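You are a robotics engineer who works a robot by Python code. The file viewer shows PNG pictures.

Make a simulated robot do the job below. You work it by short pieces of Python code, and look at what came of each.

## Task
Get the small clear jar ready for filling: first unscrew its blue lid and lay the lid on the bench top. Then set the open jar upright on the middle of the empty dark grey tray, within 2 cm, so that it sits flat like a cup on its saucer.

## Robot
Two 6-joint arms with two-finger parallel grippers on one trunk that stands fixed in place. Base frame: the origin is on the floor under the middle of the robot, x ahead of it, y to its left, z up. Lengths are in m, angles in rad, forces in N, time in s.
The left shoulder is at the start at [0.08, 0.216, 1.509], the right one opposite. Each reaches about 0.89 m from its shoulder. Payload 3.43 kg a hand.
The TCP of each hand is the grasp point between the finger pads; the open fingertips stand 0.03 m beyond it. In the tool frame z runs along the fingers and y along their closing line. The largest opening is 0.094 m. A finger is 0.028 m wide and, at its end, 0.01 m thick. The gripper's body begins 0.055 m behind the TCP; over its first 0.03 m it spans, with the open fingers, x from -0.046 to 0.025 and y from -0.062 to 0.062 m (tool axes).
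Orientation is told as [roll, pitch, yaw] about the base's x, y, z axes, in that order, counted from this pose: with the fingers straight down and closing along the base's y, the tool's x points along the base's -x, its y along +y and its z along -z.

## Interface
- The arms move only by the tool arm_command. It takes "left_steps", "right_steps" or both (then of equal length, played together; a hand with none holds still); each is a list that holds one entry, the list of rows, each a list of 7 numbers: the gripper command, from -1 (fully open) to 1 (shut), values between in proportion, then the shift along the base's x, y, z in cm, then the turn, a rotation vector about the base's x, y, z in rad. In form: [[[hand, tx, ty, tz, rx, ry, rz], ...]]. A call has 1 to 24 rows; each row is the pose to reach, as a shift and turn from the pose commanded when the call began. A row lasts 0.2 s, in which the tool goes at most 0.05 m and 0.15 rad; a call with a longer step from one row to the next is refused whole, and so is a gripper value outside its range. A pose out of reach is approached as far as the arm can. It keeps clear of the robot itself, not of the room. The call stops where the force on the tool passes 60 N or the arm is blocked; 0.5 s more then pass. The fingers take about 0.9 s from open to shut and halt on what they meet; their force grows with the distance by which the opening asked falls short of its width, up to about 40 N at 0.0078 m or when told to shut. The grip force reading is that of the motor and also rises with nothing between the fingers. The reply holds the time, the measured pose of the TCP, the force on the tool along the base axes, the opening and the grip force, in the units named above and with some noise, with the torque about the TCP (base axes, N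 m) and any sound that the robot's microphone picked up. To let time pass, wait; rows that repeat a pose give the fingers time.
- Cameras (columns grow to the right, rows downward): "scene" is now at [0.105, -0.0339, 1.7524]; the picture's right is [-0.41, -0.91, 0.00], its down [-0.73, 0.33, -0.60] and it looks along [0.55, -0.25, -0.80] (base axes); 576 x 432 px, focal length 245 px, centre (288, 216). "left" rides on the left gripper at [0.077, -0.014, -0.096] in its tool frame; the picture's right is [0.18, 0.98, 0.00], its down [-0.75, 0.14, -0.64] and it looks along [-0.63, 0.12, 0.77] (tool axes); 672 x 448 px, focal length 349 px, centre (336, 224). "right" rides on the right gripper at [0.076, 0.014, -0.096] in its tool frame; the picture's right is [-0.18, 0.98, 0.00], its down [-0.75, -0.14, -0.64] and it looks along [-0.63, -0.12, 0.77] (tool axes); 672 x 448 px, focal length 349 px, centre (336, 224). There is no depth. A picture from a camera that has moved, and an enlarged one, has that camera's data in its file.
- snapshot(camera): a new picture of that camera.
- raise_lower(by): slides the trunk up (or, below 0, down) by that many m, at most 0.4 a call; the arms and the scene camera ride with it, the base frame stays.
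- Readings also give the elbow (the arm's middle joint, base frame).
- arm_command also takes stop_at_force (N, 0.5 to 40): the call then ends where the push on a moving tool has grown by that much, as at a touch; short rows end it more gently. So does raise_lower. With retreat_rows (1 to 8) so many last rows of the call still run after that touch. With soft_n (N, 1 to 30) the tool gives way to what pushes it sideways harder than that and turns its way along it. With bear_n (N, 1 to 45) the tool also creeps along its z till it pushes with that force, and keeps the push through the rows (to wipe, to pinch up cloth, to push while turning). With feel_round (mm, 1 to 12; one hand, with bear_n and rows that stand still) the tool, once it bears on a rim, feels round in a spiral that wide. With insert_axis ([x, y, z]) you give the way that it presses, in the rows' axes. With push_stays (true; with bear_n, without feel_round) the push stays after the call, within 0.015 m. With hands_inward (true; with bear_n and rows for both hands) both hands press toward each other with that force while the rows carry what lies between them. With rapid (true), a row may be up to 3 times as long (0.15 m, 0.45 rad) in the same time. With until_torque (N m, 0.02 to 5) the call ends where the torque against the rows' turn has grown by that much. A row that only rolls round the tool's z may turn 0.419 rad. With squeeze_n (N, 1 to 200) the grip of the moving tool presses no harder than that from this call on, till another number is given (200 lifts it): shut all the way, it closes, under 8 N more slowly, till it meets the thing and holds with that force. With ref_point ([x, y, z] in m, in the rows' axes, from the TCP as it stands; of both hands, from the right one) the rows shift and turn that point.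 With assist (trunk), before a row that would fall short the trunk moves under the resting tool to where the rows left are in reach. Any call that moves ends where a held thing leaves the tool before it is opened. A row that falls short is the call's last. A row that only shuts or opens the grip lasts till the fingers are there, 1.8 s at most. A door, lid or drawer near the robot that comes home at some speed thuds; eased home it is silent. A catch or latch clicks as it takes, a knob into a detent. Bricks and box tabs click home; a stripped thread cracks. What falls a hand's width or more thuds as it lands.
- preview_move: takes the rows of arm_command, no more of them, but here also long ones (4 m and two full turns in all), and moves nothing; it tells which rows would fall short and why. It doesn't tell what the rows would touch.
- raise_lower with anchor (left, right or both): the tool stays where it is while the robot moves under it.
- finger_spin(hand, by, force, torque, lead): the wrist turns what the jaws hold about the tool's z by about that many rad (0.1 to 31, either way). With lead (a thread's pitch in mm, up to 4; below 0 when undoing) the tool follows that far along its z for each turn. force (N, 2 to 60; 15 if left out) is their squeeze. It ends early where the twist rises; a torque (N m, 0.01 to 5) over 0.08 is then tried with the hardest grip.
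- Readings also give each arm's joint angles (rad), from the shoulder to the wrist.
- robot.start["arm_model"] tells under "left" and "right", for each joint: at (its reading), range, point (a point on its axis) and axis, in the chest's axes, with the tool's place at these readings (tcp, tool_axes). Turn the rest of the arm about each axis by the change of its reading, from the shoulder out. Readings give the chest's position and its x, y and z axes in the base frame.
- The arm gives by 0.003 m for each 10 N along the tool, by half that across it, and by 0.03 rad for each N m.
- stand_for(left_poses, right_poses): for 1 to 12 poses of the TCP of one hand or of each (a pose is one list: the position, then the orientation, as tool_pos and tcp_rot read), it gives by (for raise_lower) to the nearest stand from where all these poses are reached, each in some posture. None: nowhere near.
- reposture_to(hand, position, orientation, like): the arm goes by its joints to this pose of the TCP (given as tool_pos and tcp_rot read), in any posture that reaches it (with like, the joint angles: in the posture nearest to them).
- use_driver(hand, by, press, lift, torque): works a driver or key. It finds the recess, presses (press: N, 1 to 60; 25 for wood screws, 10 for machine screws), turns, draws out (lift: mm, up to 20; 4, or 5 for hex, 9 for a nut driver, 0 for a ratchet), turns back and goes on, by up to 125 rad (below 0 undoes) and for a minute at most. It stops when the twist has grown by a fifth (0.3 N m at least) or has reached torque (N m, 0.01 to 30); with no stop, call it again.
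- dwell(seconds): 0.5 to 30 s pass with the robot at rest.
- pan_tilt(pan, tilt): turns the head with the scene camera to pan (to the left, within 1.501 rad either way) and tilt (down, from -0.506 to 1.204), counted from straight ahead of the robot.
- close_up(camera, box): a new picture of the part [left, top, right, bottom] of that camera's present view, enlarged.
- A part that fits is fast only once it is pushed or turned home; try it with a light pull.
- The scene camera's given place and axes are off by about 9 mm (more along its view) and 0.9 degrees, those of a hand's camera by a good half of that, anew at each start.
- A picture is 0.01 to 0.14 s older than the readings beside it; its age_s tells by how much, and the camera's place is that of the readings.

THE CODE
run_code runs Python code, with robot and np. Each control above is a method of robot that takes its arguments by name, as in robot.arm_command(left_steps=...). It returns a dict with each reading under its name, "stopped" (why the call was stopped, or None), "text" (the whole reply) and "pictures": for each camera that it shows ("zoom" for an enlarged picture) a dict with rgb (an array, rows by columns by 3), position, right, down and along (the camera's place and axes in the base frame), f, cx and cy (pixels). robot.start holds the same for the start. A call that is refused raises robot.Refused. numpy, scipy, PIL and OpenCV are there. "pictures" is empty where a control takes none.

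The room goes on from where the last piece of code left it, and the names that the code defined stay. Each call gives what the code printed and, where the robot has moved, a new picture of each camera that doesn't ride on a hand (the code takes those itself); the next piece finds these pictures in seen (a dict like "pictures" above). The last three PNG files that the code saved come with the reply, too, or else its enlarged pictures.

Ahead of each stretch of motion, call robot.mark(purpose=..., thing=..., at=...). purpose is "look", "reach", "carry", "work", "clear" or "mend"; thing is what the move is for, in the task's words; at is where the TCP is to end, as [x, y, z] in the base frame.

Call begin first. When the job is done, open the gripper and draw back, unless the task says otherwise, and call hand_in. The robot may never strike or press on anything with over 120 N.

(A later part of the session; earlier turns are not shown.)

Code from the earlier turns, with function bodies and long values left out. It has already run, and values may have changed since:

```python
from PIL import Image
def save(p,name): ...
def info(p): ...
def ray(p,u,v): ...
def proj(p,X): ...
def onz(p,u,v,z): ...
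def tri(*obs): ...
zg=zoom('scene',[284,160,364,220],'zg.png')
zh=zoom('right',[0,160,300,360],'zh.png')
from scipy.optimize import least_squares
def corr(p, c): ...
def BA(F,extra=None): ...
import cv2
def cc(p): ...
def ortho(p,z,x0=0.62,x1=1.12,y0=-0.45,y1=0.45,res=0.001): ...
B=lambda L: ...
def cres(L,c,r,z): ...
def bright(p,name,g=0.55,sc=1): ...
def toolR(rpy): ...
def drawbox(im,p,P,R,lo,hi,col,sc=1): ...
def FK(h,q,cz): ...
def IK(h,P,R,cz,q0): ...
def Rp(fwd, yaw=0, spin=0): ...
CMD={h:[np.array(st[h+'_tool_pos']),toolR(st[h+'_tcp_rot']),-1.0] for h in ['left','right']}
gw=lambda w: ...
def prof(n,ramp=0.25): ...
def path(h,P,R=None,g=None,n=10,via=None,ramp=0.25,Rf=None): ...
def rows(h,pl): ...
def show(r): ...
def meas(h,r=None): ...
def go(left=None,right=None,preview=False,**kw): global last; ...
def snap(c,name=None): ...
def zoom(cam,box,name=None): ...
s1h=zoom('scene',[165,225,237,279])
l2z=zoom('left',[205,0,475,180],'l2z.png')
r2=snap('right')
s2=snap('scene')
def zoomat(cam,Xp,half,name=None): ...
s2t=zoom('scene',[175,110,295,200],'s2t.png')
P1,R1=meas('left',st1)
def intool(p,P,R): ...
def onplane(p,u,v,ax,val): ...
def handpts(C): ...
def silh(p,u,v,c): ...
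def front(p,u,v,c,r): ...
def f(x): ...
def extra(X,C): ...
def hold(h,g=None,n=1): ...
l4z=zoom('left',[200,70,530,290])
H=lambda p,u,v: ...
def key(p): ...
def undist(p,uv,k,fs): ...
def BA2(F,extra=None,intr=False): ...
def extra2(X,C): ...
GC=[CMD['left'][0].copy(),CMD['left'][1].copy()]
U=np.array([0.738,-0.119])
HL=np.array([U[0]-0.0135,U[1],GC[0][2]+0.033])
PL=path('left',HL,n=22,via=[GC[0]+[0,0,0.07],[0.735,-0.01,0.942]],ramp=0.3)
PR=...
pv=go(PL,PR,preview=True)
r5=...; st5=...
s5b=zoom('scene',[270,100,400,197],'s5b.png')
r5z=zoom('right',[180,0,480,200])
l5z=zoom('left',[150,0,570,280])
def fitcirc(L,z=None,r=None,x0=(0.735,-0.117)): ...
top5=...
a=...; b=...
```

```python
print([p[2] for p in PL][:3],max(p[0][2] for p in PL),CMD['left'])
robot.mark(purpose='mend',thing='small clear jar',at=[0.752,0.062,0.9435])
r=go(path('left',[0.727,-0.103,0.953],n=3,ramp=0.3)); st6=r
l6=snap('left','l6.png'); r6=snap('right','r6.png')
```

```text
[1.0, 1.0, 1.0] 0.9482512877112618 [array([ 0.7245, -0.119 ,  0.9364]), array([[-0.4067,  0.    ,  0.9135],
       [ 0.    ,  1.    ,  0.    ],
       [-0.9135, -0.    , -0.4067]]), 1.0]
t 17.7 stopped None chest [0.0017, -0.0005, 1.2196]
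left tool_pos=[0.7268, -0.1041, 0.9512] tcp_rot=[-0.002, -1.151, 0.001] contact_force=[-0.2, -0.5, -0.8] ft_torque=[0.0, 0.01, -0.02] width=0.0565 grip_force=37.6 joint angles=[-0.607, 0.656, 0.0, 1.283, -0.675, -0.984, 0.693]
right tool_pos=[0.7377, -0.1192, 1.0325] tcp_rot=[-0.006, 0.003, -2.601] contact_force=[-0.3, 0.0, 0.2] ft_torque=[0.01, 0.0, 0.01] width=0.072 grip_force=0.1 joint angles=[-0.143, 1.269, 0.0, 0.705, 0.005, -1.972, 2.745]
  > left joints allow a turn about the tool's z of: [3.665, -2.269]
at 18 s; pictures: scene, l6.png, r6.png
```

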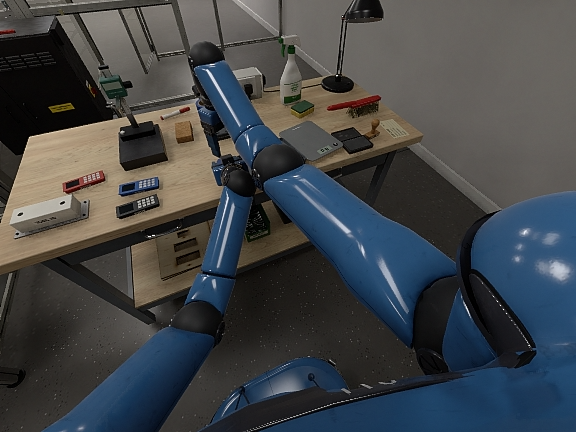

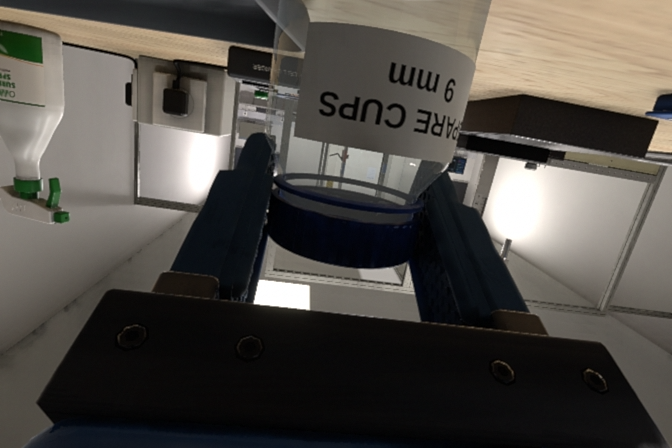

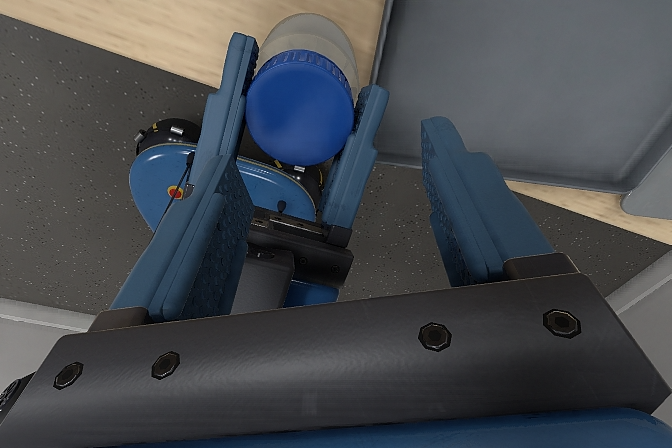

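```python
robot.mark(purpose='mend',thing='small clear jar',at=[0.755,0.063,0.9445])
PL=path('left',[0.755,0.063,0.9445],n=13,via=[[0.722,-0.02,0.953],[0.755,0.06,0.955]],ramp=0.3)
PR=path('right',[0.722,-0.328,0.955],g=gw(0.034),n=13,via=[[0.745,-0.2,1.035],[0.732,-0.32,1.01]],ramp=0.3,Rf=lambda s:Rp(0,0,-2.6+s*(2.6-1.36)))
pv=go(PL,PR,preview=True)
if 'every row' in pv['text']:
    r=go(PL,PR); st7=r
    l7=snap('left','l7.png'); r7=snap('right'); bright(r7,'r7.png',0.7,2); s7=zoom('scene',[140,100,360,265],'s7.png')
```

```text
every row is in reach
t 21.2 stopped None chest [0.002, -0.0006, 1.2196]
left tool_pos=[0.7568, 0.0632, 0.9433] tcp_rot=[-0.002, -1.151, 0.001] contact_force=[-0.7, -0.1, 0.2] ft_torque=[0.01, 0.02, 0.0] width=0.0565 grip_force=37.9 joint angles=[-0.304, 0.511, 0.0, 1.511, -0.349, -0.922, 0.346]
right tool_pos=[0.7213, -0.3278, 0.9559] tcp_rot=[-0.004, 0.003, -1.357] contact_force=[-0.5, 0.2, -0.8] ft_torque=[-0.01, 0.01, 0.0] width=0.0339 grip_force=0.0 joint angles=[0.173, 1.105, 0.0, 0.81, 0.003, -1.918, 1.185]
  > left joints allow a turn about the tool's z of: [3.316, -2.618]
  > right joints allow a turn about the tool's z of: [1.745, -4.189]
at 21 s; pictures: scene, l7.png, r7.png, s7.png
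```

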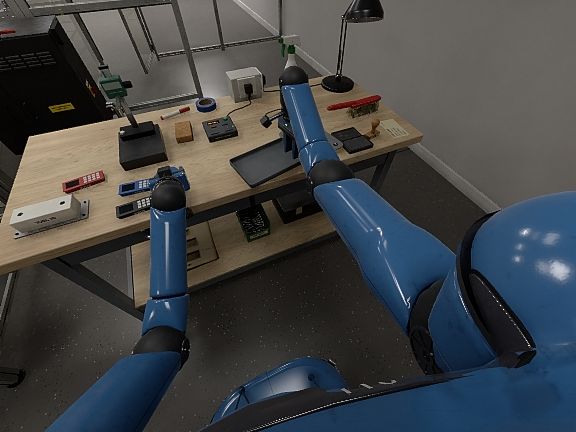

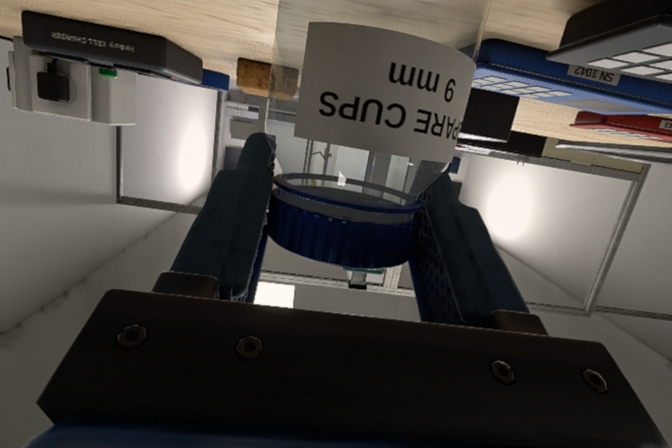

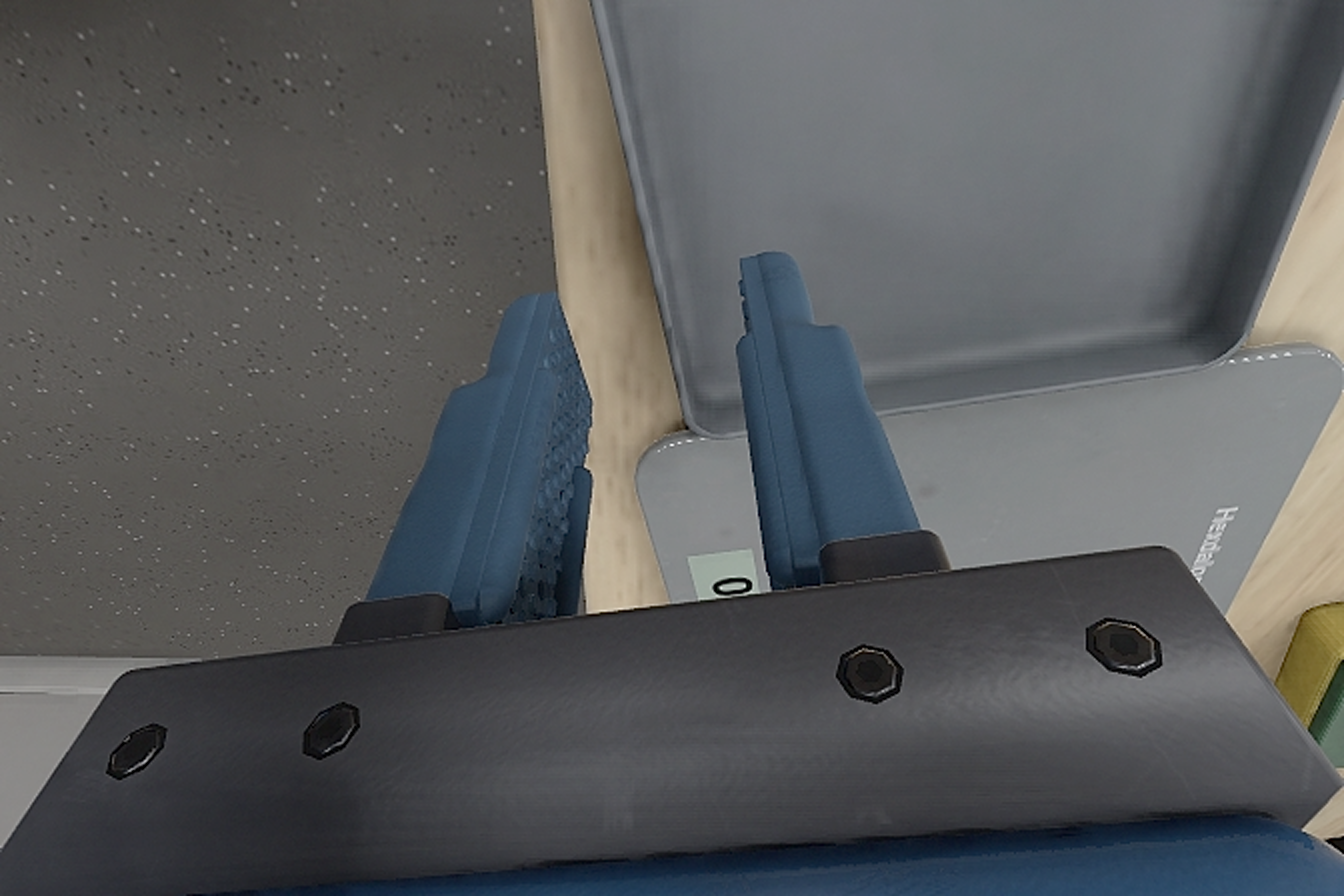

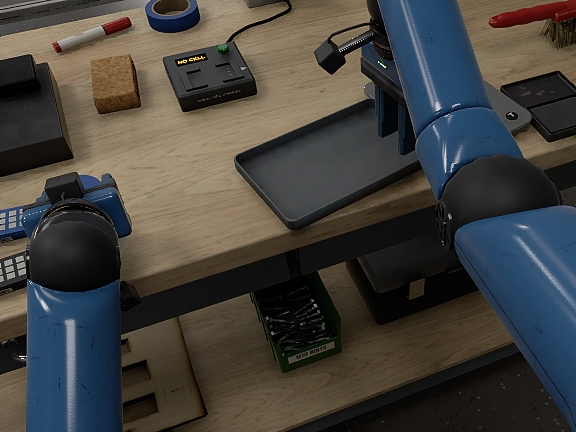

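```python
for z in [0.878,0.88,0.882]:
    print(z,'r7 near',[onz(cc(r7),u/2,v/2,z)[:2] for u,v in [(596,10),(643,230),(686,405)]],'right',[onz(cc(r7),u/2,v/2,z)[:2] for u,v in [(735,433),(1190,368)]],'far',[onz(cc(r7),u/2,v/2,z)[:2] for u,v in [(1260,305),(1335,125)]])
    print(z,'s7 near',[onz(cc(s7),u,v,z)[:2] for u,v in [(300,219),(415,166)]],'left',[onz(cc(s7),u,v,z)[:2] for u,v in [(240,166),(283,217)]],'far',[onz(cc(s7),u,v,z)[:2] for u,v in [(248,151),(360,102)]])
def jarfit(L,x0,r=0.0323):
    s=least_squares(lambda c:[silh(p,u,v,c)[0]-r for p,u,v in L],x0); return s.x,s.fun
l7z=zoom('left',[150,0,570,280])
print('jar now',jarfit([H(l7z,*a) for a in [(408,50),(371,400),(1085,40),(985,470)]],[0.765,0.063]))
print('jar first grip',jarfit([H(l4z,*a) for a in [(283,140),(260,340),(1006,270),(965,460)]],[0.81,0.06]))
print('label top z now',front(l7z,700/2,480/2,np.array([0.7645,0.063]),0.0323),'first',front(l2z,600/2,486/2,np.array([0.809,0.06]),0.0323),front(l4z,560/2,846/2,np.array([0.809,0.06]),0.0323))
```

```text
0.878 r7 near [array([ 0.7074, -0.2764]), array([ 0.7171, -0.324 ]), array([ 0.7301, -0.379 ])] right [array([ 0.746 , -0.3895]), array([ 0.8773, -0.362 ])] far [array([ 0.8862, -0.3412]), array([ 0.8774, -0.2951])]
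0.878 s7 near [array([ 0.6866, -0.1746]), array([ 0.7192, -0.3525])] left [array([ 0.8161, -0.1334]), array([ 0.6987, -0.156 ])] far [array([ 0.8423, -0.1525]), array([ 0.8842, -0.3396])]
0.88 r7 near [array([ 0.7075, -0.2761]), array([ 0.7172, -0.3232]), array([ 0.73  , -0.3775])] right [array([ 0.7457, -0.3879]), array([ 0.8755, -0.3607])] far [array([ 0.8843, -0.3402]), array([ 0.8756, -0.2946])]
0.88 s7 near [array([ 0.6846, -0.1741]), array([ 0.7171, -0.3514])] left [array([ 0.8137, -0.1331]), array([ 0.6967, -0.1556])] far [array([ 0.8398, -0.1521]), array([ 0.8815, -0.3385])]
0.882 r7 near [array([ 0.7077, -0.2758]), array([ 0.7173, -0.3224]), array([ 0.73 , -0.376])] right [array([ 0.7454, -0.3863]), array([ 0.8737, -0.3595])] far [array([ 0.8824, -0.3392]), array([ 0.8738, -0.2941])]
0.882 s7 near [array([ 0.6826, -0.1736]), array([ 0.715 , -0.3503])] left [array([ 0.8113, -0.1328]), array([ 0.6947, -0.1552])] far [array([ 0.8373, -0.1517]), array([ 0.8789, -0.3375])]
jar now (array([0.7636, 0.0627]), array([ 0.    , -0.    , -0.0004,  0.0004]))
jar first grip (array([0.8115, 0.0583]), array([-0.0001,  0.0001, -0.0002,  0.0002]))
label top z now [0.7322 0.0613 0.9161] first [0.7777 0.0521 0.9158] [0.7769 0.0562 0.9151]
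at 21 s; pictures: 081_zoom.png
```

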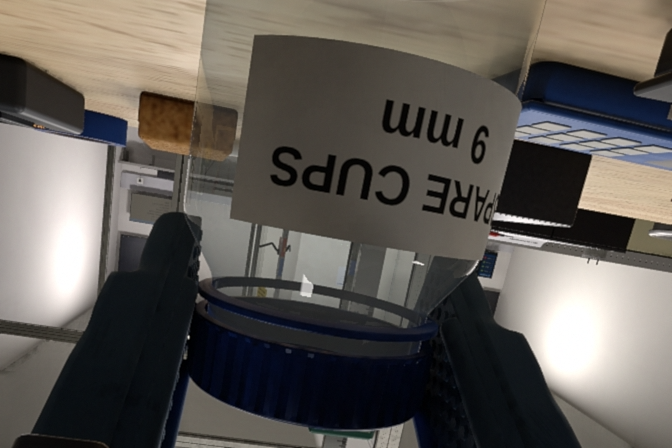

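```python
G2=np.array([0.7555,0.0628,0.8965])
robot.mark(purpose='mend',thing='small clear jar',at=G2.tolist())
PL=hold('left',gw(0.080),4)+path('left',G2,Rp(70),gw(0.080),n=5,ramp=0.35)
PR=path('right',[0.7185,-0.328,0.898],Rp(0,0,-1.37),n=9,ramp=0.35)
pv=go(PL,PR,preview=True)
if 'every row' in pv['text']:
    r=go(PL,PR); st8=r
    l8=snap('left'); bright(l8,'l8.png',0.7,2); r8=snap('right'); bright(r8,'r8.png',0.7,2)
```

```text
every row is in reach
t 23.3 stopped None chest [0.0019, -0.0005, 1.2196]
left tool_pos=[0.7555, 0.0612, 0.8963] tcp_rot=[0.005, -1.219, -0.001] contact_force=[0.1, 0.3, 0.2] ft_torque=[0.0, 0.05, 0.01] width=0.0794 grip_force=0.0 joint angles=[-0.307, 0.454, 0.0, 1.41, -0.452, -0.712, 0.461]
right tool_pos=[0.7183, -0.3273, 0.9] tcp_rot=[-0.003, 0.003, -1.367] contact_force=[0.2, -0.2, -0.3] ft_torque=[0.01, -0.03, -0.01] width=0.0339 grip_force=0.1 joint angles=[0.173, 1.037, 0.0, 0.768, 0.003, -1.81, 1.194]
  > left joints allow a turn about the tool's z of: [3.491, -2.443]
  > right joints allow a turn about the tool's z of: [1.745, -4.189]
at 23 s; pictures: scene, l8.png, r8.png
```

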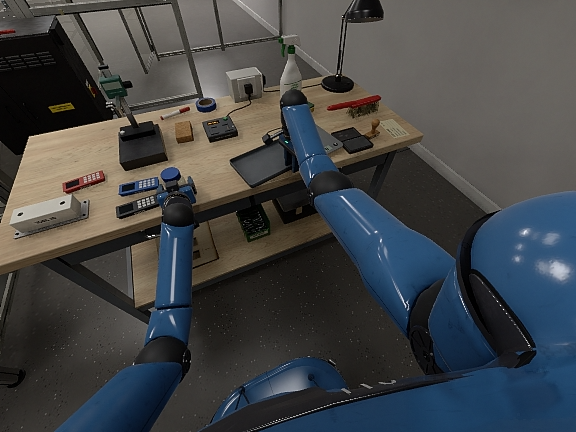

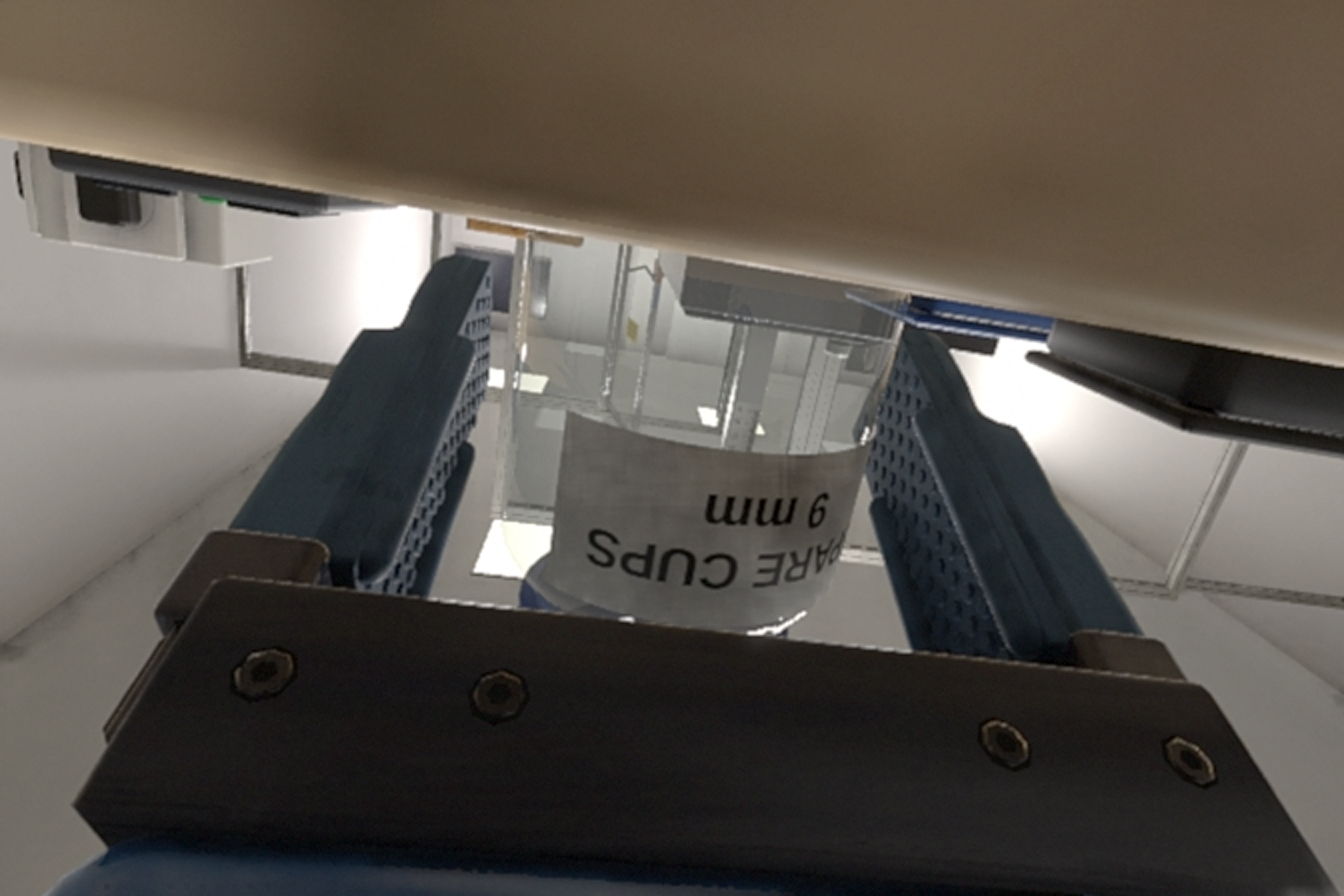

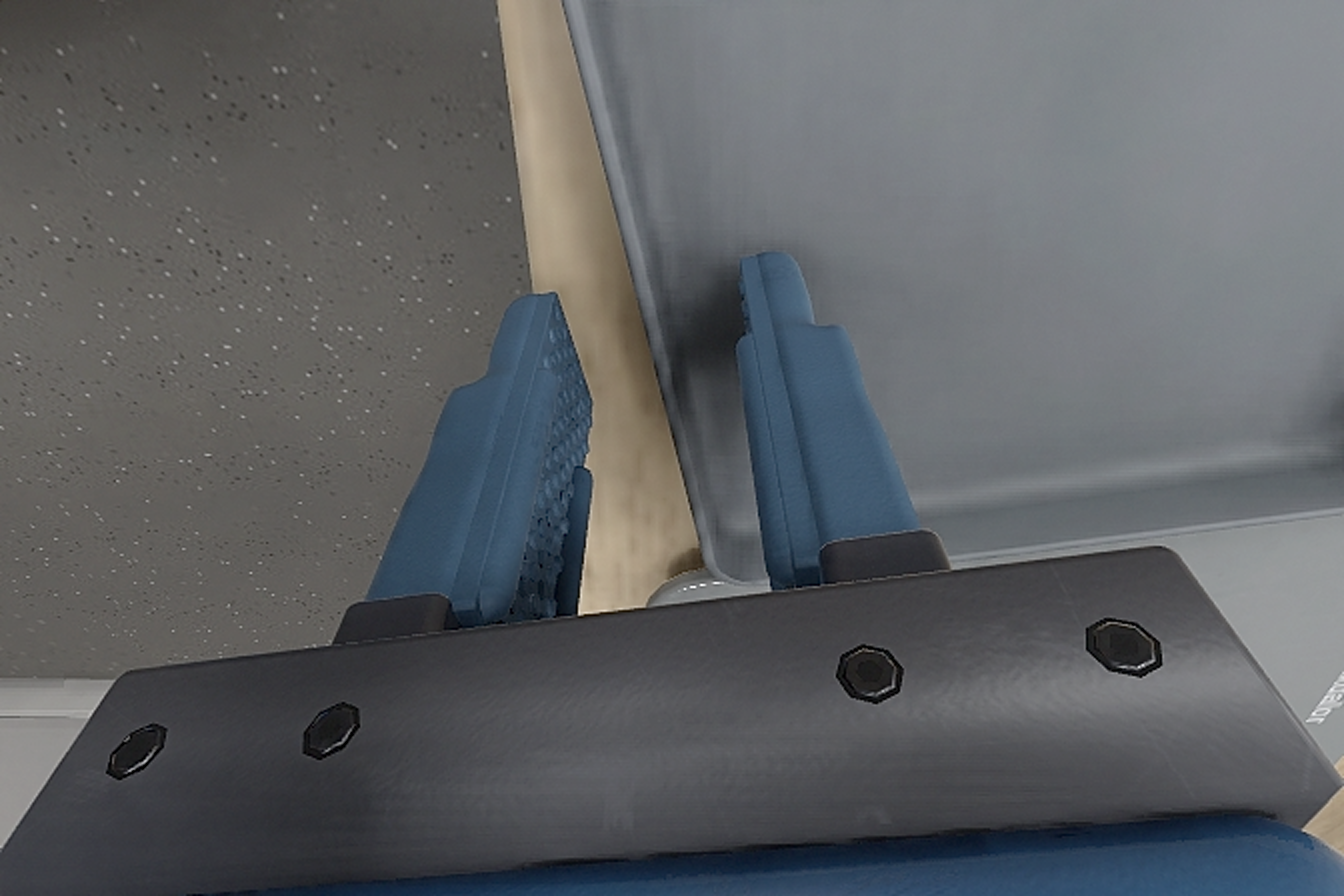

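```python
robot.mark(purpose='mend',thing='dark grey tray',at=[0.7185,-0.328,0.898])
r=go(hold('left',1.0,1),hold('right',1.0,1)); st9=r
l9=snap('left','l9.png'); r9=snap('right','r9.png'); s9=zoom('scene',[140,100,360,265],'s9.png')
l9z=zoom('left',[200,100,530,320])
```

```text
t 24.6 stopped None chest [0.0016, -0.0005, 1.2196]
left tool_pos=[0.7548, 0.0612, 0.8959] tcp_rot=[0.005, -1.219, -0.001] contact_force=[-0.2, 0.4, 0.6] ft_torque=[0.03, -0.01, 0.01] width=0.0649 grip_force=39.6 joint angles=[-0.307, 0.452, 0.0, 1.412, -0.45, -0.714, 0.459]
right tool_pos=[0.7166, -0.3266, 0.9001] tcp_rot=[-0.004, 0.006, -1.363] contact_force=[0.0, 0.9, 0.1] ft_torque=[0.01, 0.06, 0.08] width=0.0023 grip_force=39.9 joint angles=[0.173, 1.031, 0.0, 0.775, 0.003, -1.812, 1.192]
  > left joints allow a turn about the tool's z of: [3.491, -2.443]
  > right joints allow a turn about the tool's z of: [1.745, -4.189]
at 25 s; pictures: scene, l9.png, r9.png, s9.png
```

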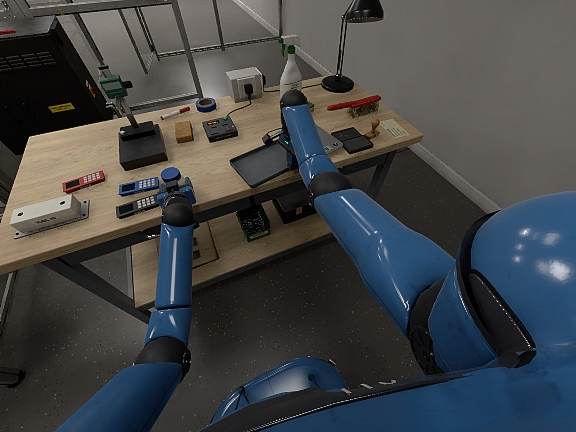

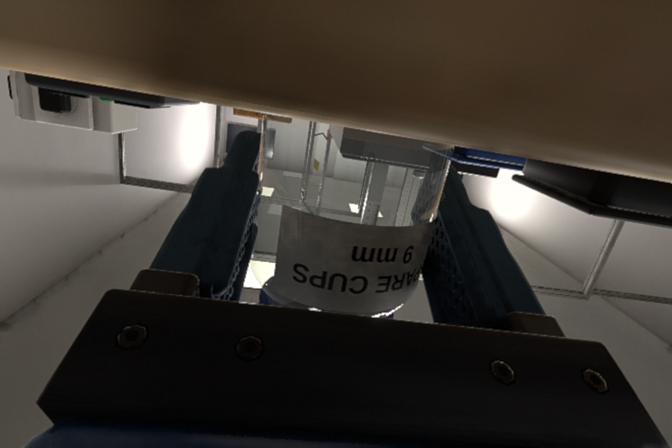

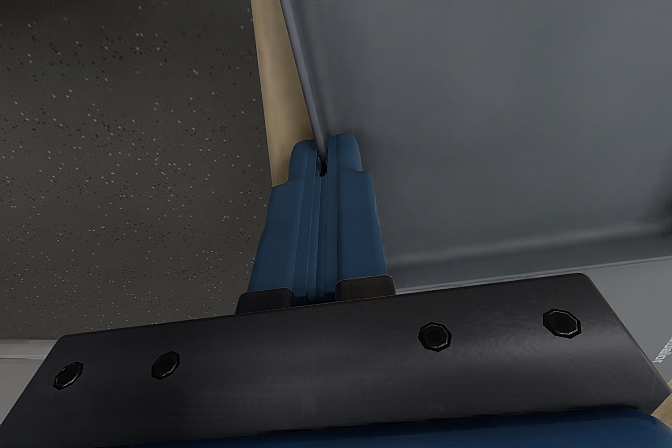

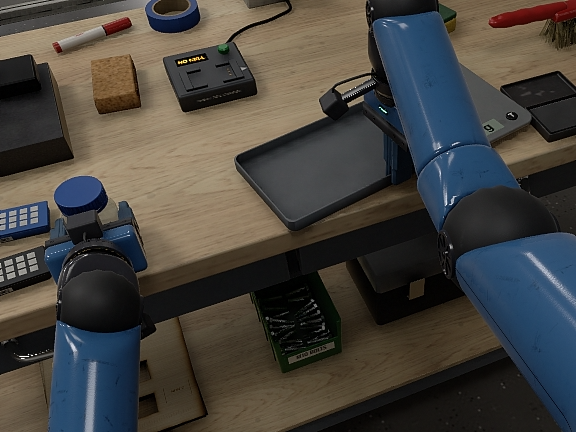

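```python
robot.mark(purpose='mend',thing='dark grey tray',at=[0.722,-0.174,0.8985])
PR=path('right',[0.722,-0.174,0.8985],Rp(0,0,-1.588),n=11,ramp=0.35)
PL=path('left',G2+[0,0,0.012],n=11,ramp=0.35)
pv=go(PL,PR,preview=True)
if 'every row' in pv['text']:
    r=go(PL,PR); st10=r
    l10=snap('left','l10.png'); r10=snap('right','r10.png'); s10=zoom('scene',[140,100,360,265],'s10.png')
```

```text
every row is in reach
t 27.1 stopped None chest [0.002, -0.0005, 1.2196]
left tool_pos=[0.7558, 0.0619, 0.9073] tcp_rot=[0.005, -1.219, -0.001] contact_force=[0.4, 0.0, -0.4] ft_torque=[0.04, -0.02, -0.03] width=0.0649 grip_force=40.2 joint angles=[-0.307, 0.459, 0.0, 1.436, -0.435, -0.742, 0.438]
right tool_pos=[0.7218, -0.1733, 0.9009] tcp_rot=[-0.004, -0.001, -1.588] contact_force=[-0.3, -0.5, -0.8] ft_torque=[0.04, 0.0, 0.04] width=0.0023 grip_force=40.1 joint angles=[-0.066, 1.011, 0.0, 0.827, -0.002, -1.841, 1.655]
  > left joints allow a turn about the tool's z of: [3.316, -2.443]
  > right joints allow a turn about the tool's z of: [1.222, -4.538]
at 27 s; pictures: scene, l10.png, r10.png, s10.png
```

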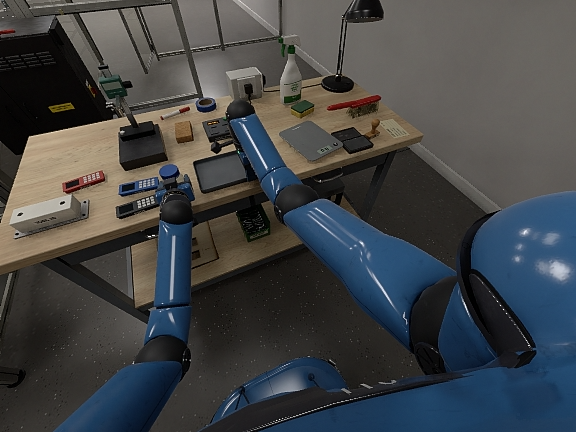

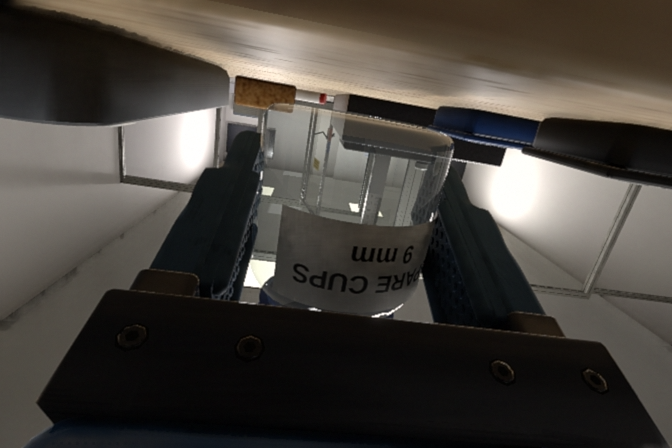

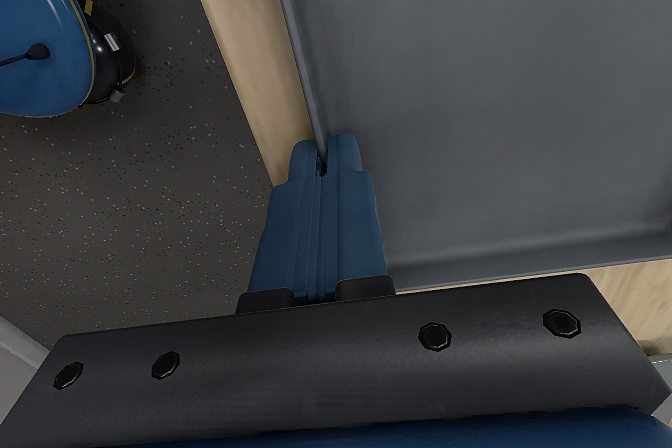

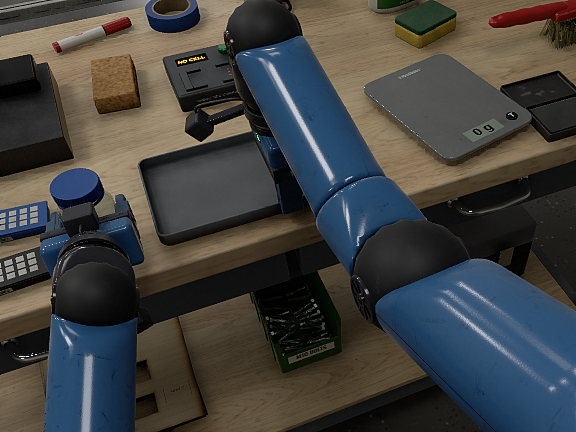

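```python
print('tray now',[onz(cc(s10),u,v,0.88)[:2] for u,v in [(141,175),(156,228),(155,157),(240,134),(175,234),(270,206)]])
print('tray before',[onz(cc(s2t),u,v,0.88)[:2] for u,v in [(85,275),(108,365),(110,238),(360,177),(145,384),(420,301),(400,205)]])
print('right rim',onz(cc(r10),420,286,0.88),onz(cc(r10),660,259,0.88))
s10b=zoom('scene',[270,100,400,197])
kw=dict(x0=0.66,x1=1.0,y0=-0.76,y1=-0.3,res=0.0007)
Image.fromarray(np.hstack([ortho(cc(s2),0.878,**kw),ortho(cc(s10b),0.878,**kw)])).save('cmp.png')
```

```text
tray now [array([ 0.8499, -0.0062]), array([ 0.7427, -0.004 ]), array([ 0.8793, -0.031 ]), array([ 0.8807, -0.1523]), array([ 0.7228, -0.0234]), array([ 0.7226, -0.1465])]
tray before [array([ 0.8489, -0.0022]), array([0.7501, 0.0011]), array([ 0.8832, -0.0274]), array([ 0.8774, -0.2235]), array([ 0.722 , -0.0181]), array([ 0.7236, -0.2167]), array([ 0.8317, -0.2406])]
right rim [ 0.7509 -0.2428  0.88  ] [ 0.8615 -0.2464  0.88  ]
at 27 s; pictures: cmp.png
```

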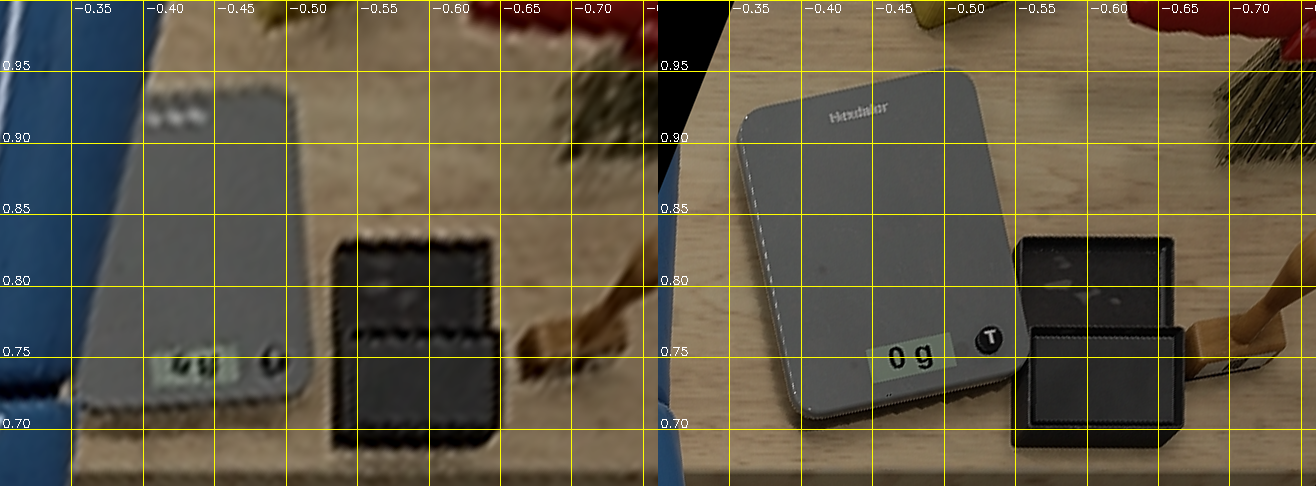

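```python
U=np.array([0.739,-0.124])
robot.mark(purpose='mend',thing='dark grey tray',at=[U[0],U[1],1.028])
PR=hold('right',gw(0.074),3)+path('right',[U[0],U[1],1.028],g=gw(0.074),n=13,via=[[0.724,-0.174,0.95],[0.74,-0.15,1.0]],ramp=0.25,Rf=lambda s:Rp(0,0,-1.588-(2.6-1.588)*max(0,(s-0.12)/0.88)))
PL=path('left',[0.754,0.058,0.930],n=16,ramp=0.35)
pv=go(PL,PR,preview=True)
if 'every row' in pv['text']:
    r=go(PL,PR); st11=r
    l11=snap('left','l11.png'); r11=snap('right','r11.png'); s11=zoom('scene',[140,100,360,265],'s11.png')
```

```text
every row is in reach
t 31.3 stopped None chest [0.002, -0.0005, 1.2196]
left tool_pos=[0.756, 0.058, 0.9289] tcp_rot=[0.003, -1.219, -0.001] contact_force=[0.7, 1.6, -0.1] ft_torque=[0.0, -0.03, 0.0] width=0.0649 grip_force=39.9 joint angles=[-0.318, 0.478, 0.0, 1.477, -0.422, -0.798, 0.415]
right tool_pos=[0.7388, -0.1226, 1.0292] tcp_rot=[0.001, -0.002, -2.6] contact_force=[-0.7, -0.1, 0.5] ft_torque=[0.01, 0.02, 0.0] width=0.0736 grip_force=0.1 joint angles=[-0.141, 1.269, 0.0, 0.693, -0.003, -1.963, 2.74]
  > left joints allow a turn about the tool's z of: [3.316, -2.618]
  > right joints allow a turn about the tool's z of: [0.175, -5.76]
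at 31 s; pictures: scene, l11.png, r11.png, s11.png
```

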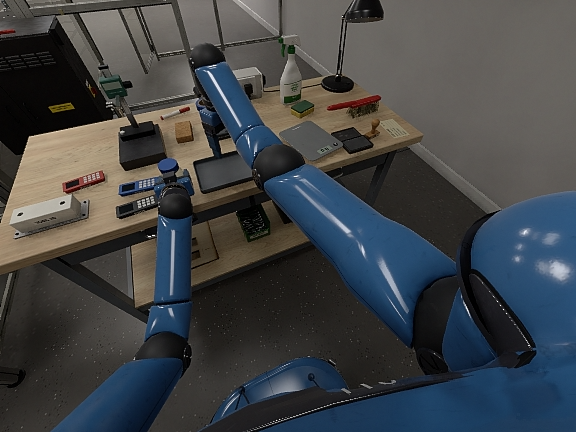

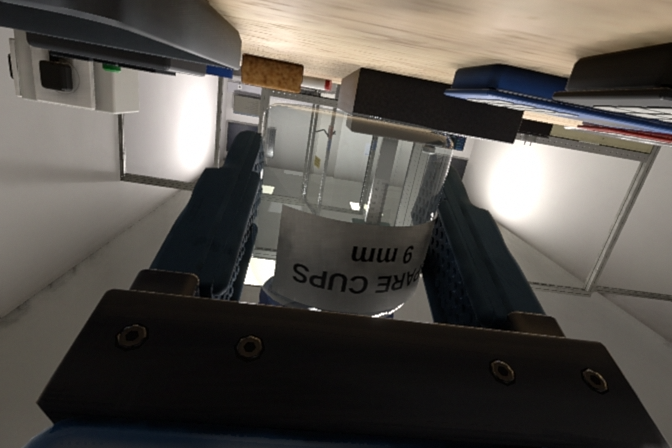

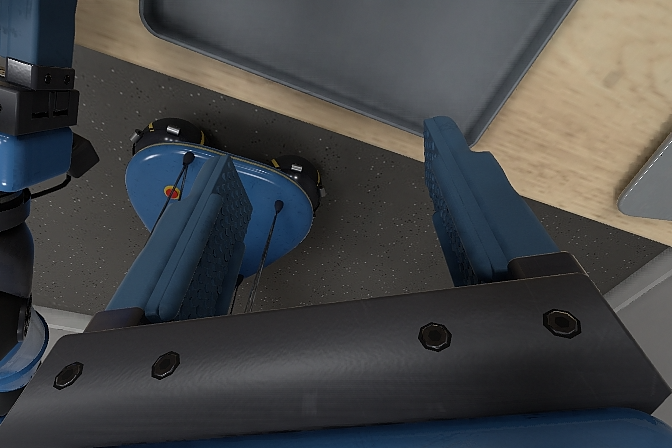

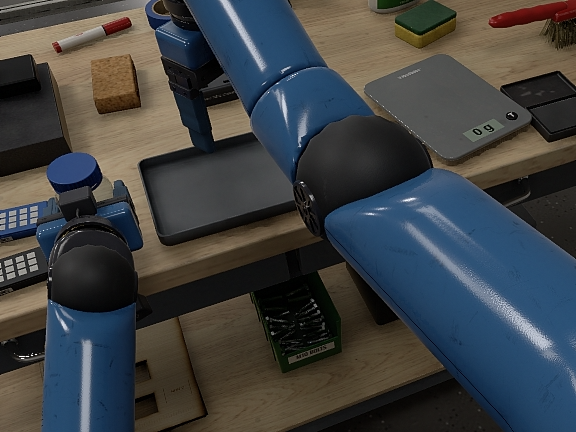

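```python
HL=np.array([0.730,-0.1235,0.930])
robot.mark(purpose='carry',thing='small clear jar',at=HL.tolist())
PL=path('left',HL,n=10,via=[[0.728,0.0,0.930]],ramp=0.4)
pv=go(PL,preview=True)
if 'every row' in pv['text']:
    r=go(PL); st12=r
    l12=snap('left','l12.png'); r12=snap('right'); r12z=zoom('right',[180,40,510,260]); bright(r12z,'r12z.png',0.7,2); s12=zoomat('scene',[U[0],U[1],0.98],40); bright(s12,'s12.png',0.7,2)
```

```text
every row is in reach
t 33.6 stopped None chest [0.002, -0.0007, 1.2196]
left tool_pos=[0.7297, -0.1243, 0.9272] tcp_rot=[0.003, -1.219, 0.001] contact_force=[0.1, 0.9, -0.2] ft_torque=[0.0, -0.02, -0.02] width=0.0649 grip_force=39.3 joint angles=[-0.641, 0.665, 0.0, 1.15, -0.827, -0.867, 0.864]
right tool_pos=[0.7388, -0.1229, 1.0293] tcp_rot=[0.001, -0.002, -2.598] contact_force=[0.4, -0.2, -0.3] ft_torque=[0.01, 0.0, -0.01] width=0.0736 grip_force=0.0 joint angles=[-0.141, 1.269, 0.0, 0.695, -0.003, -1.963, 2.738]
  > left joints allow a turn about the tool's z of: [3.84, -2.094]
at 34 s; pictures: scene, l12.png, r12z.png, s12.png
```

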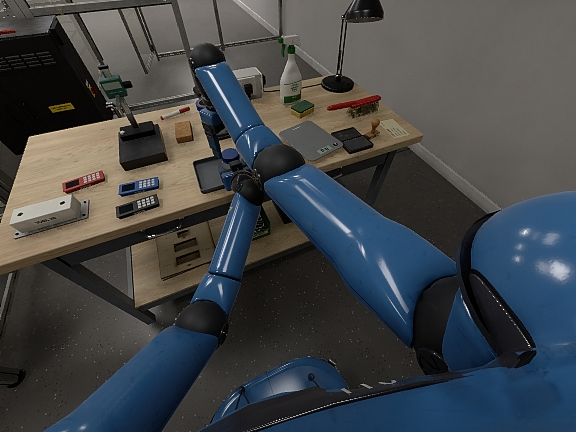

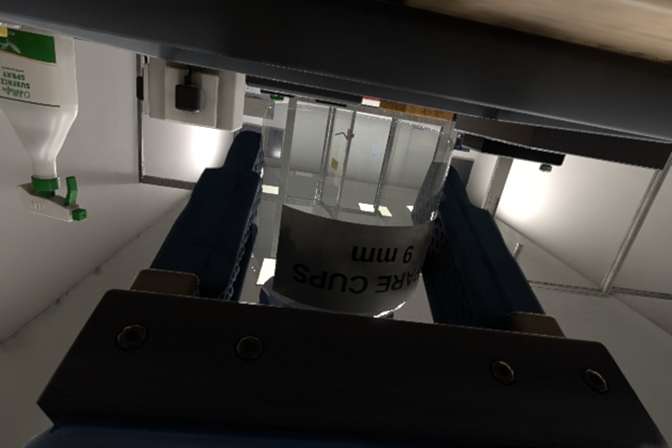

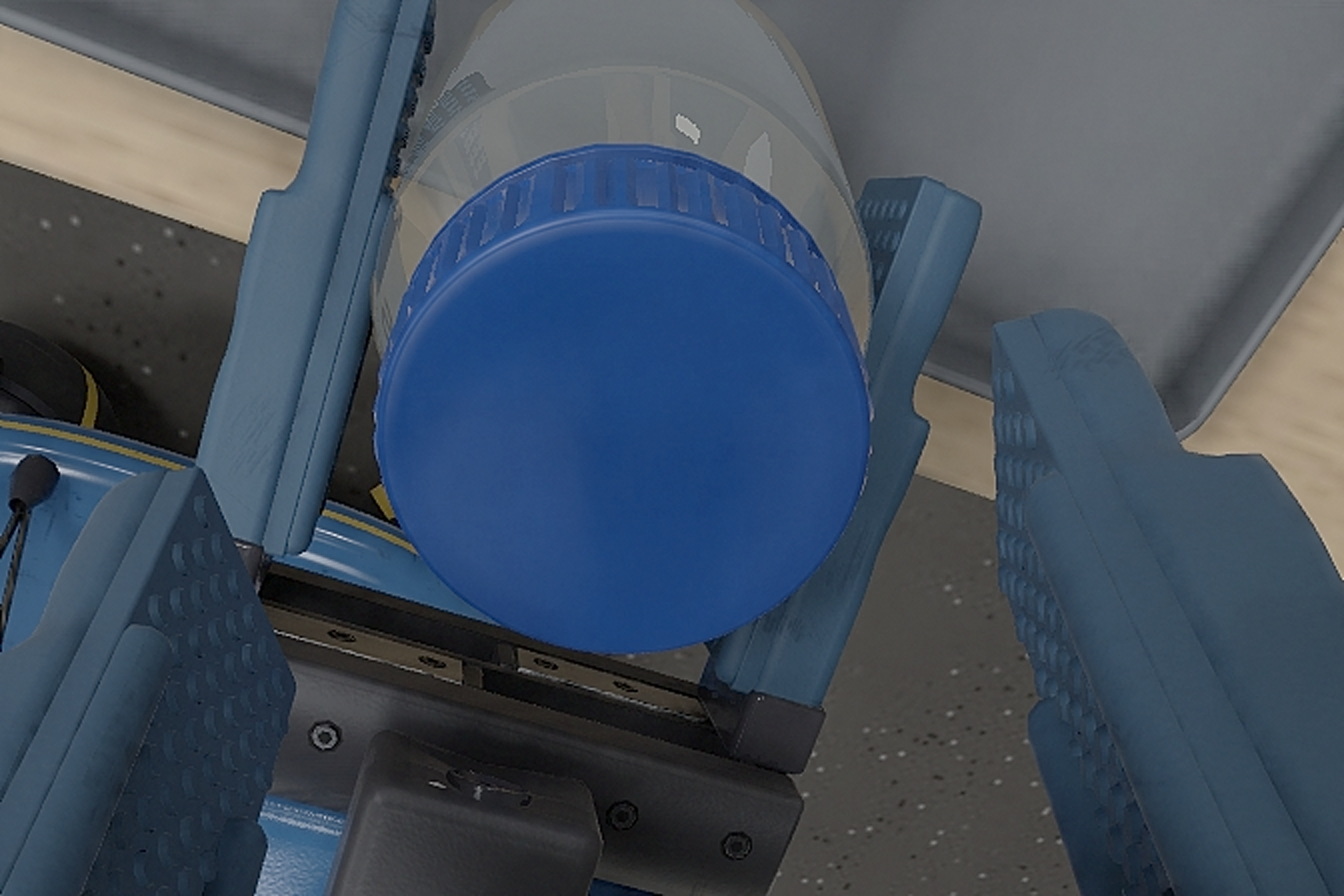

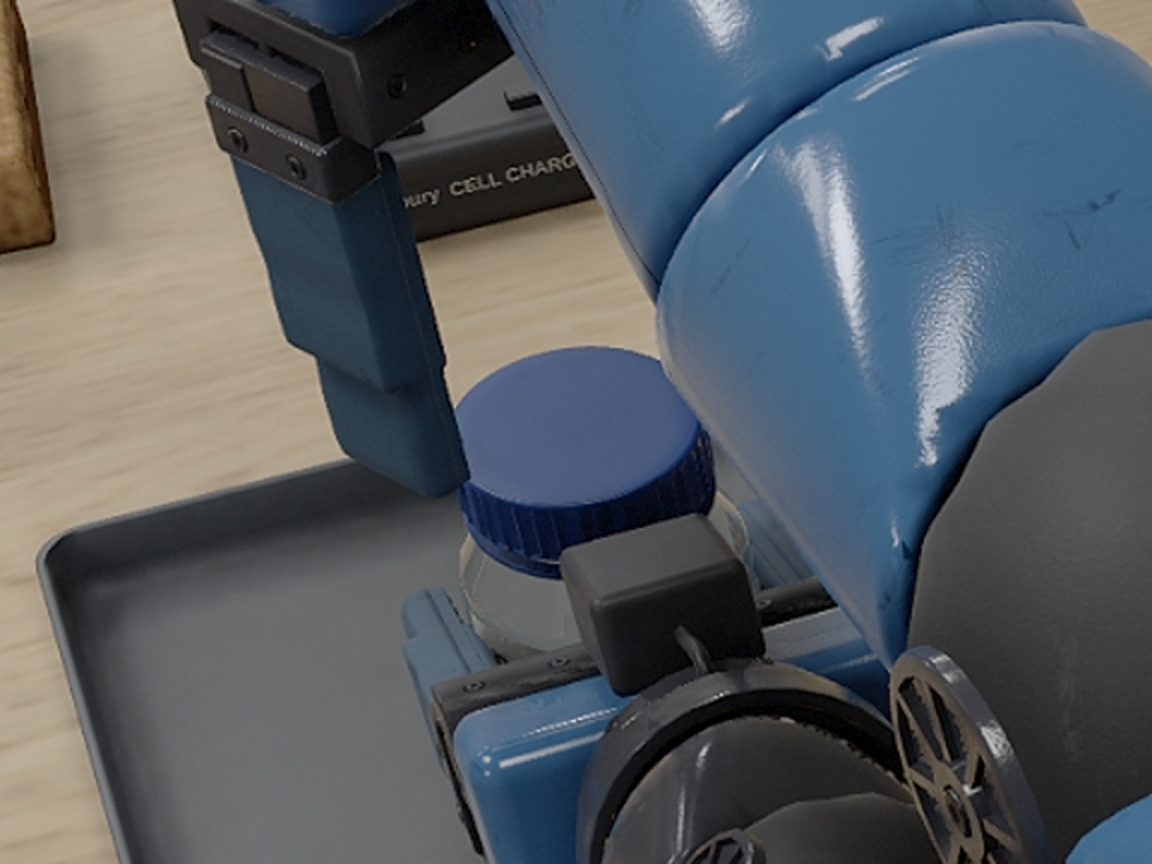

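```python
tR=[H(r12z,*a) for a in [(379,420),(402,335),(480,250),(620,208),(740,232),(830,310),(868,420),(848,520),(770,610),(630,654),(500,627),(410,535)]]
tS=[H(s12,*a) for a in [(456,410),(480,381),(530,355),(590,346),(650,357),(699,430),(680,465),(630,496),(560,509),(500,500),(471,483)]]
s=least_squares(lambda x:cres(tR+tS,x[:2],x[3],x[2]),[0.738,-0.124,0.982,0.027]); LID=s.x; print(LID,s.fun.std())
print(fitcirc(tR,z=0.982),fitcirc(tS,z=0.982))
Pl,Rl=meas('left'); print('from left hand',Pl+[0.0088,0,0.951-0.8959])
# the box on the left hand, as the right camera sees it
q=intool(cc(r12z),Pl,Rl)
for u,v in [(365,770),(598,820)]:
    b=onplane(q,u/2,v/2,0,-0.046); print('box edge',b,Pl+Rl@b)
b=onplane(q,485/2,778/2,0,-0.036); print('lens',b,Pl+Rl@b)
b=onplane(q,736/2,846/2,0,-0.025); print('screw',b,Pl+Rl@b)
b=onplane(q,500/2,712/2,0,-0.025); print('body edge',b,Pl+Rl@b)
```

```text
[ 0.737  -0.124   0.9815  0.027 ] 0.00024319298352842413
(array([ 0.7372, -0.1239,  0.0269]), np.float64(0.0002189292832738157)) (array([ 0.7363, -0.1239,  0.027 ]), np.float64(0.0002638714545500713))
from left hand [ 0.7385 -0.1243  0.9823]
box edge [-0.046   0.0174 -0.0587] [ 0.6904 -0.1071  0.9906]
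box edge [-0.046  -0.0123 -0.0573] [ 0.6918 -0.1369  0.9901]
lens [-0.036   0.0016 -0.0595] [ 0.6862 -0.1229  0.9815]
screw [-0.025  -0.0381 -0.064 ] [ 0.6784 -0.1626  0.9727]
body edge [-0.025   0.0009 -0.0538] [ 0.6879 -0.1236  0.9692]
at 34 s; pictures: none, as the robot has not moved
```

```python
qs=intool(cc(s12),Pl,Rl)
for xx in [-0.042,-0.044,-0.046,-0.048]:
    print(xx,'scene',onplane(qs,630/2,529/2,0,xx),'right',onplane(q,482/2,800/2,0,xx),'s1h',onplane(intool(cc(s1h),P1,R1),513/2,174/2,0,xx))
print('screw',tri((q,736/2,846/2),(qs,812/2,590/2)),tri((q,622/2,816/2),(qs,764/2,603/2)),tri((q,325/2,736/2),(qs,559/2,662/2)))
Pr,Rr=meas('right'); qr=intool(cc(r12z),Pr,Rr); qrs=intool(cc(s12),Pr,Rr)
print('left finger outer edge seen from above',[onplane(q,u/2,v/2,0,-0.014) for u,v in [(335,20),(305,160),(260,200),(235,320),(200,450),(982,210),(915,400),(928,425),(825,700)]])
print('right finger',[onplane(qrs,u/2,v/2,1,-0.0368-0.012) for u,v in [(287,340),(385,392),(335,440),(425,497),(232,160),(365,205)]])
bx=zoom('right',[240,190,360,270]); bright(bx,'bx.png',0.55,2)
```

```text
-0.042 scene [-0.042  -0.0003 -0.0505] right [-0.042   0.002  -0.0602] s1h [-0.042  -0.0001 -0.0571]
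-0.044 scene [-0.044   0.0005 -0.0563] right [-0.044   0.0023 -0.0594] s1h [-0.044  -0.0006 -0.061 ]
-0.046 scene [-0.046   0.0012 -0.0621] right [-0.046   0.0025 -0.0586] s1h [-0.046  -0.001  -0.0648]
-0.048 scene [-0.048   0.002  -0.0679] right [-0.048   0.0028 -0.0578] s1h [-0.048  -0.0014 -0.0687]
screw (array([-0.0248, -0.0347, -0.0635]), [0.00327133629467058, 0.0032713362946705693]) (array([-0.0242, -0.0208, -0.0644]), [0.00023441223443613365, 0.0002344122344361491]) (array([-0.024 ,  0.0226, -0.0641]), [8.70598735946759e-05, 8.705987359466531e-05])
left finger outer edge seen from above [array([-0.014 ,  0.0444,  0.0226]), array([-0.014 ,  0.044 ,  0.0061]), array([-0.014 ,  0.0481, -0.0003]), array([-0.014 ,  0.0477, -0.0154]), array([-0.014 ,  0.0482, -0.0331]), array([-0.014 , -0.0418,  0.0289]), array([-0.014 , -0.0427,  0.003 ]), array([-0.014 , -0.0458,  0.0004]), array([-0.014 , -0.0467, -0.042 ])]
right finger [array([ 0.0187, -0.0488,  0.0047]), array([-0.008 , -0.0488,  0.0055]), array([ 0.0127, -0.0488,  0.0265]), array([-0.0114, -0.0488,  0.0297]), array([ 0.0188, -0.0488, -0.0362]), array([-0.0176, -0.0488, -0.0408])]
at 34 s; pictures: bx.png
```

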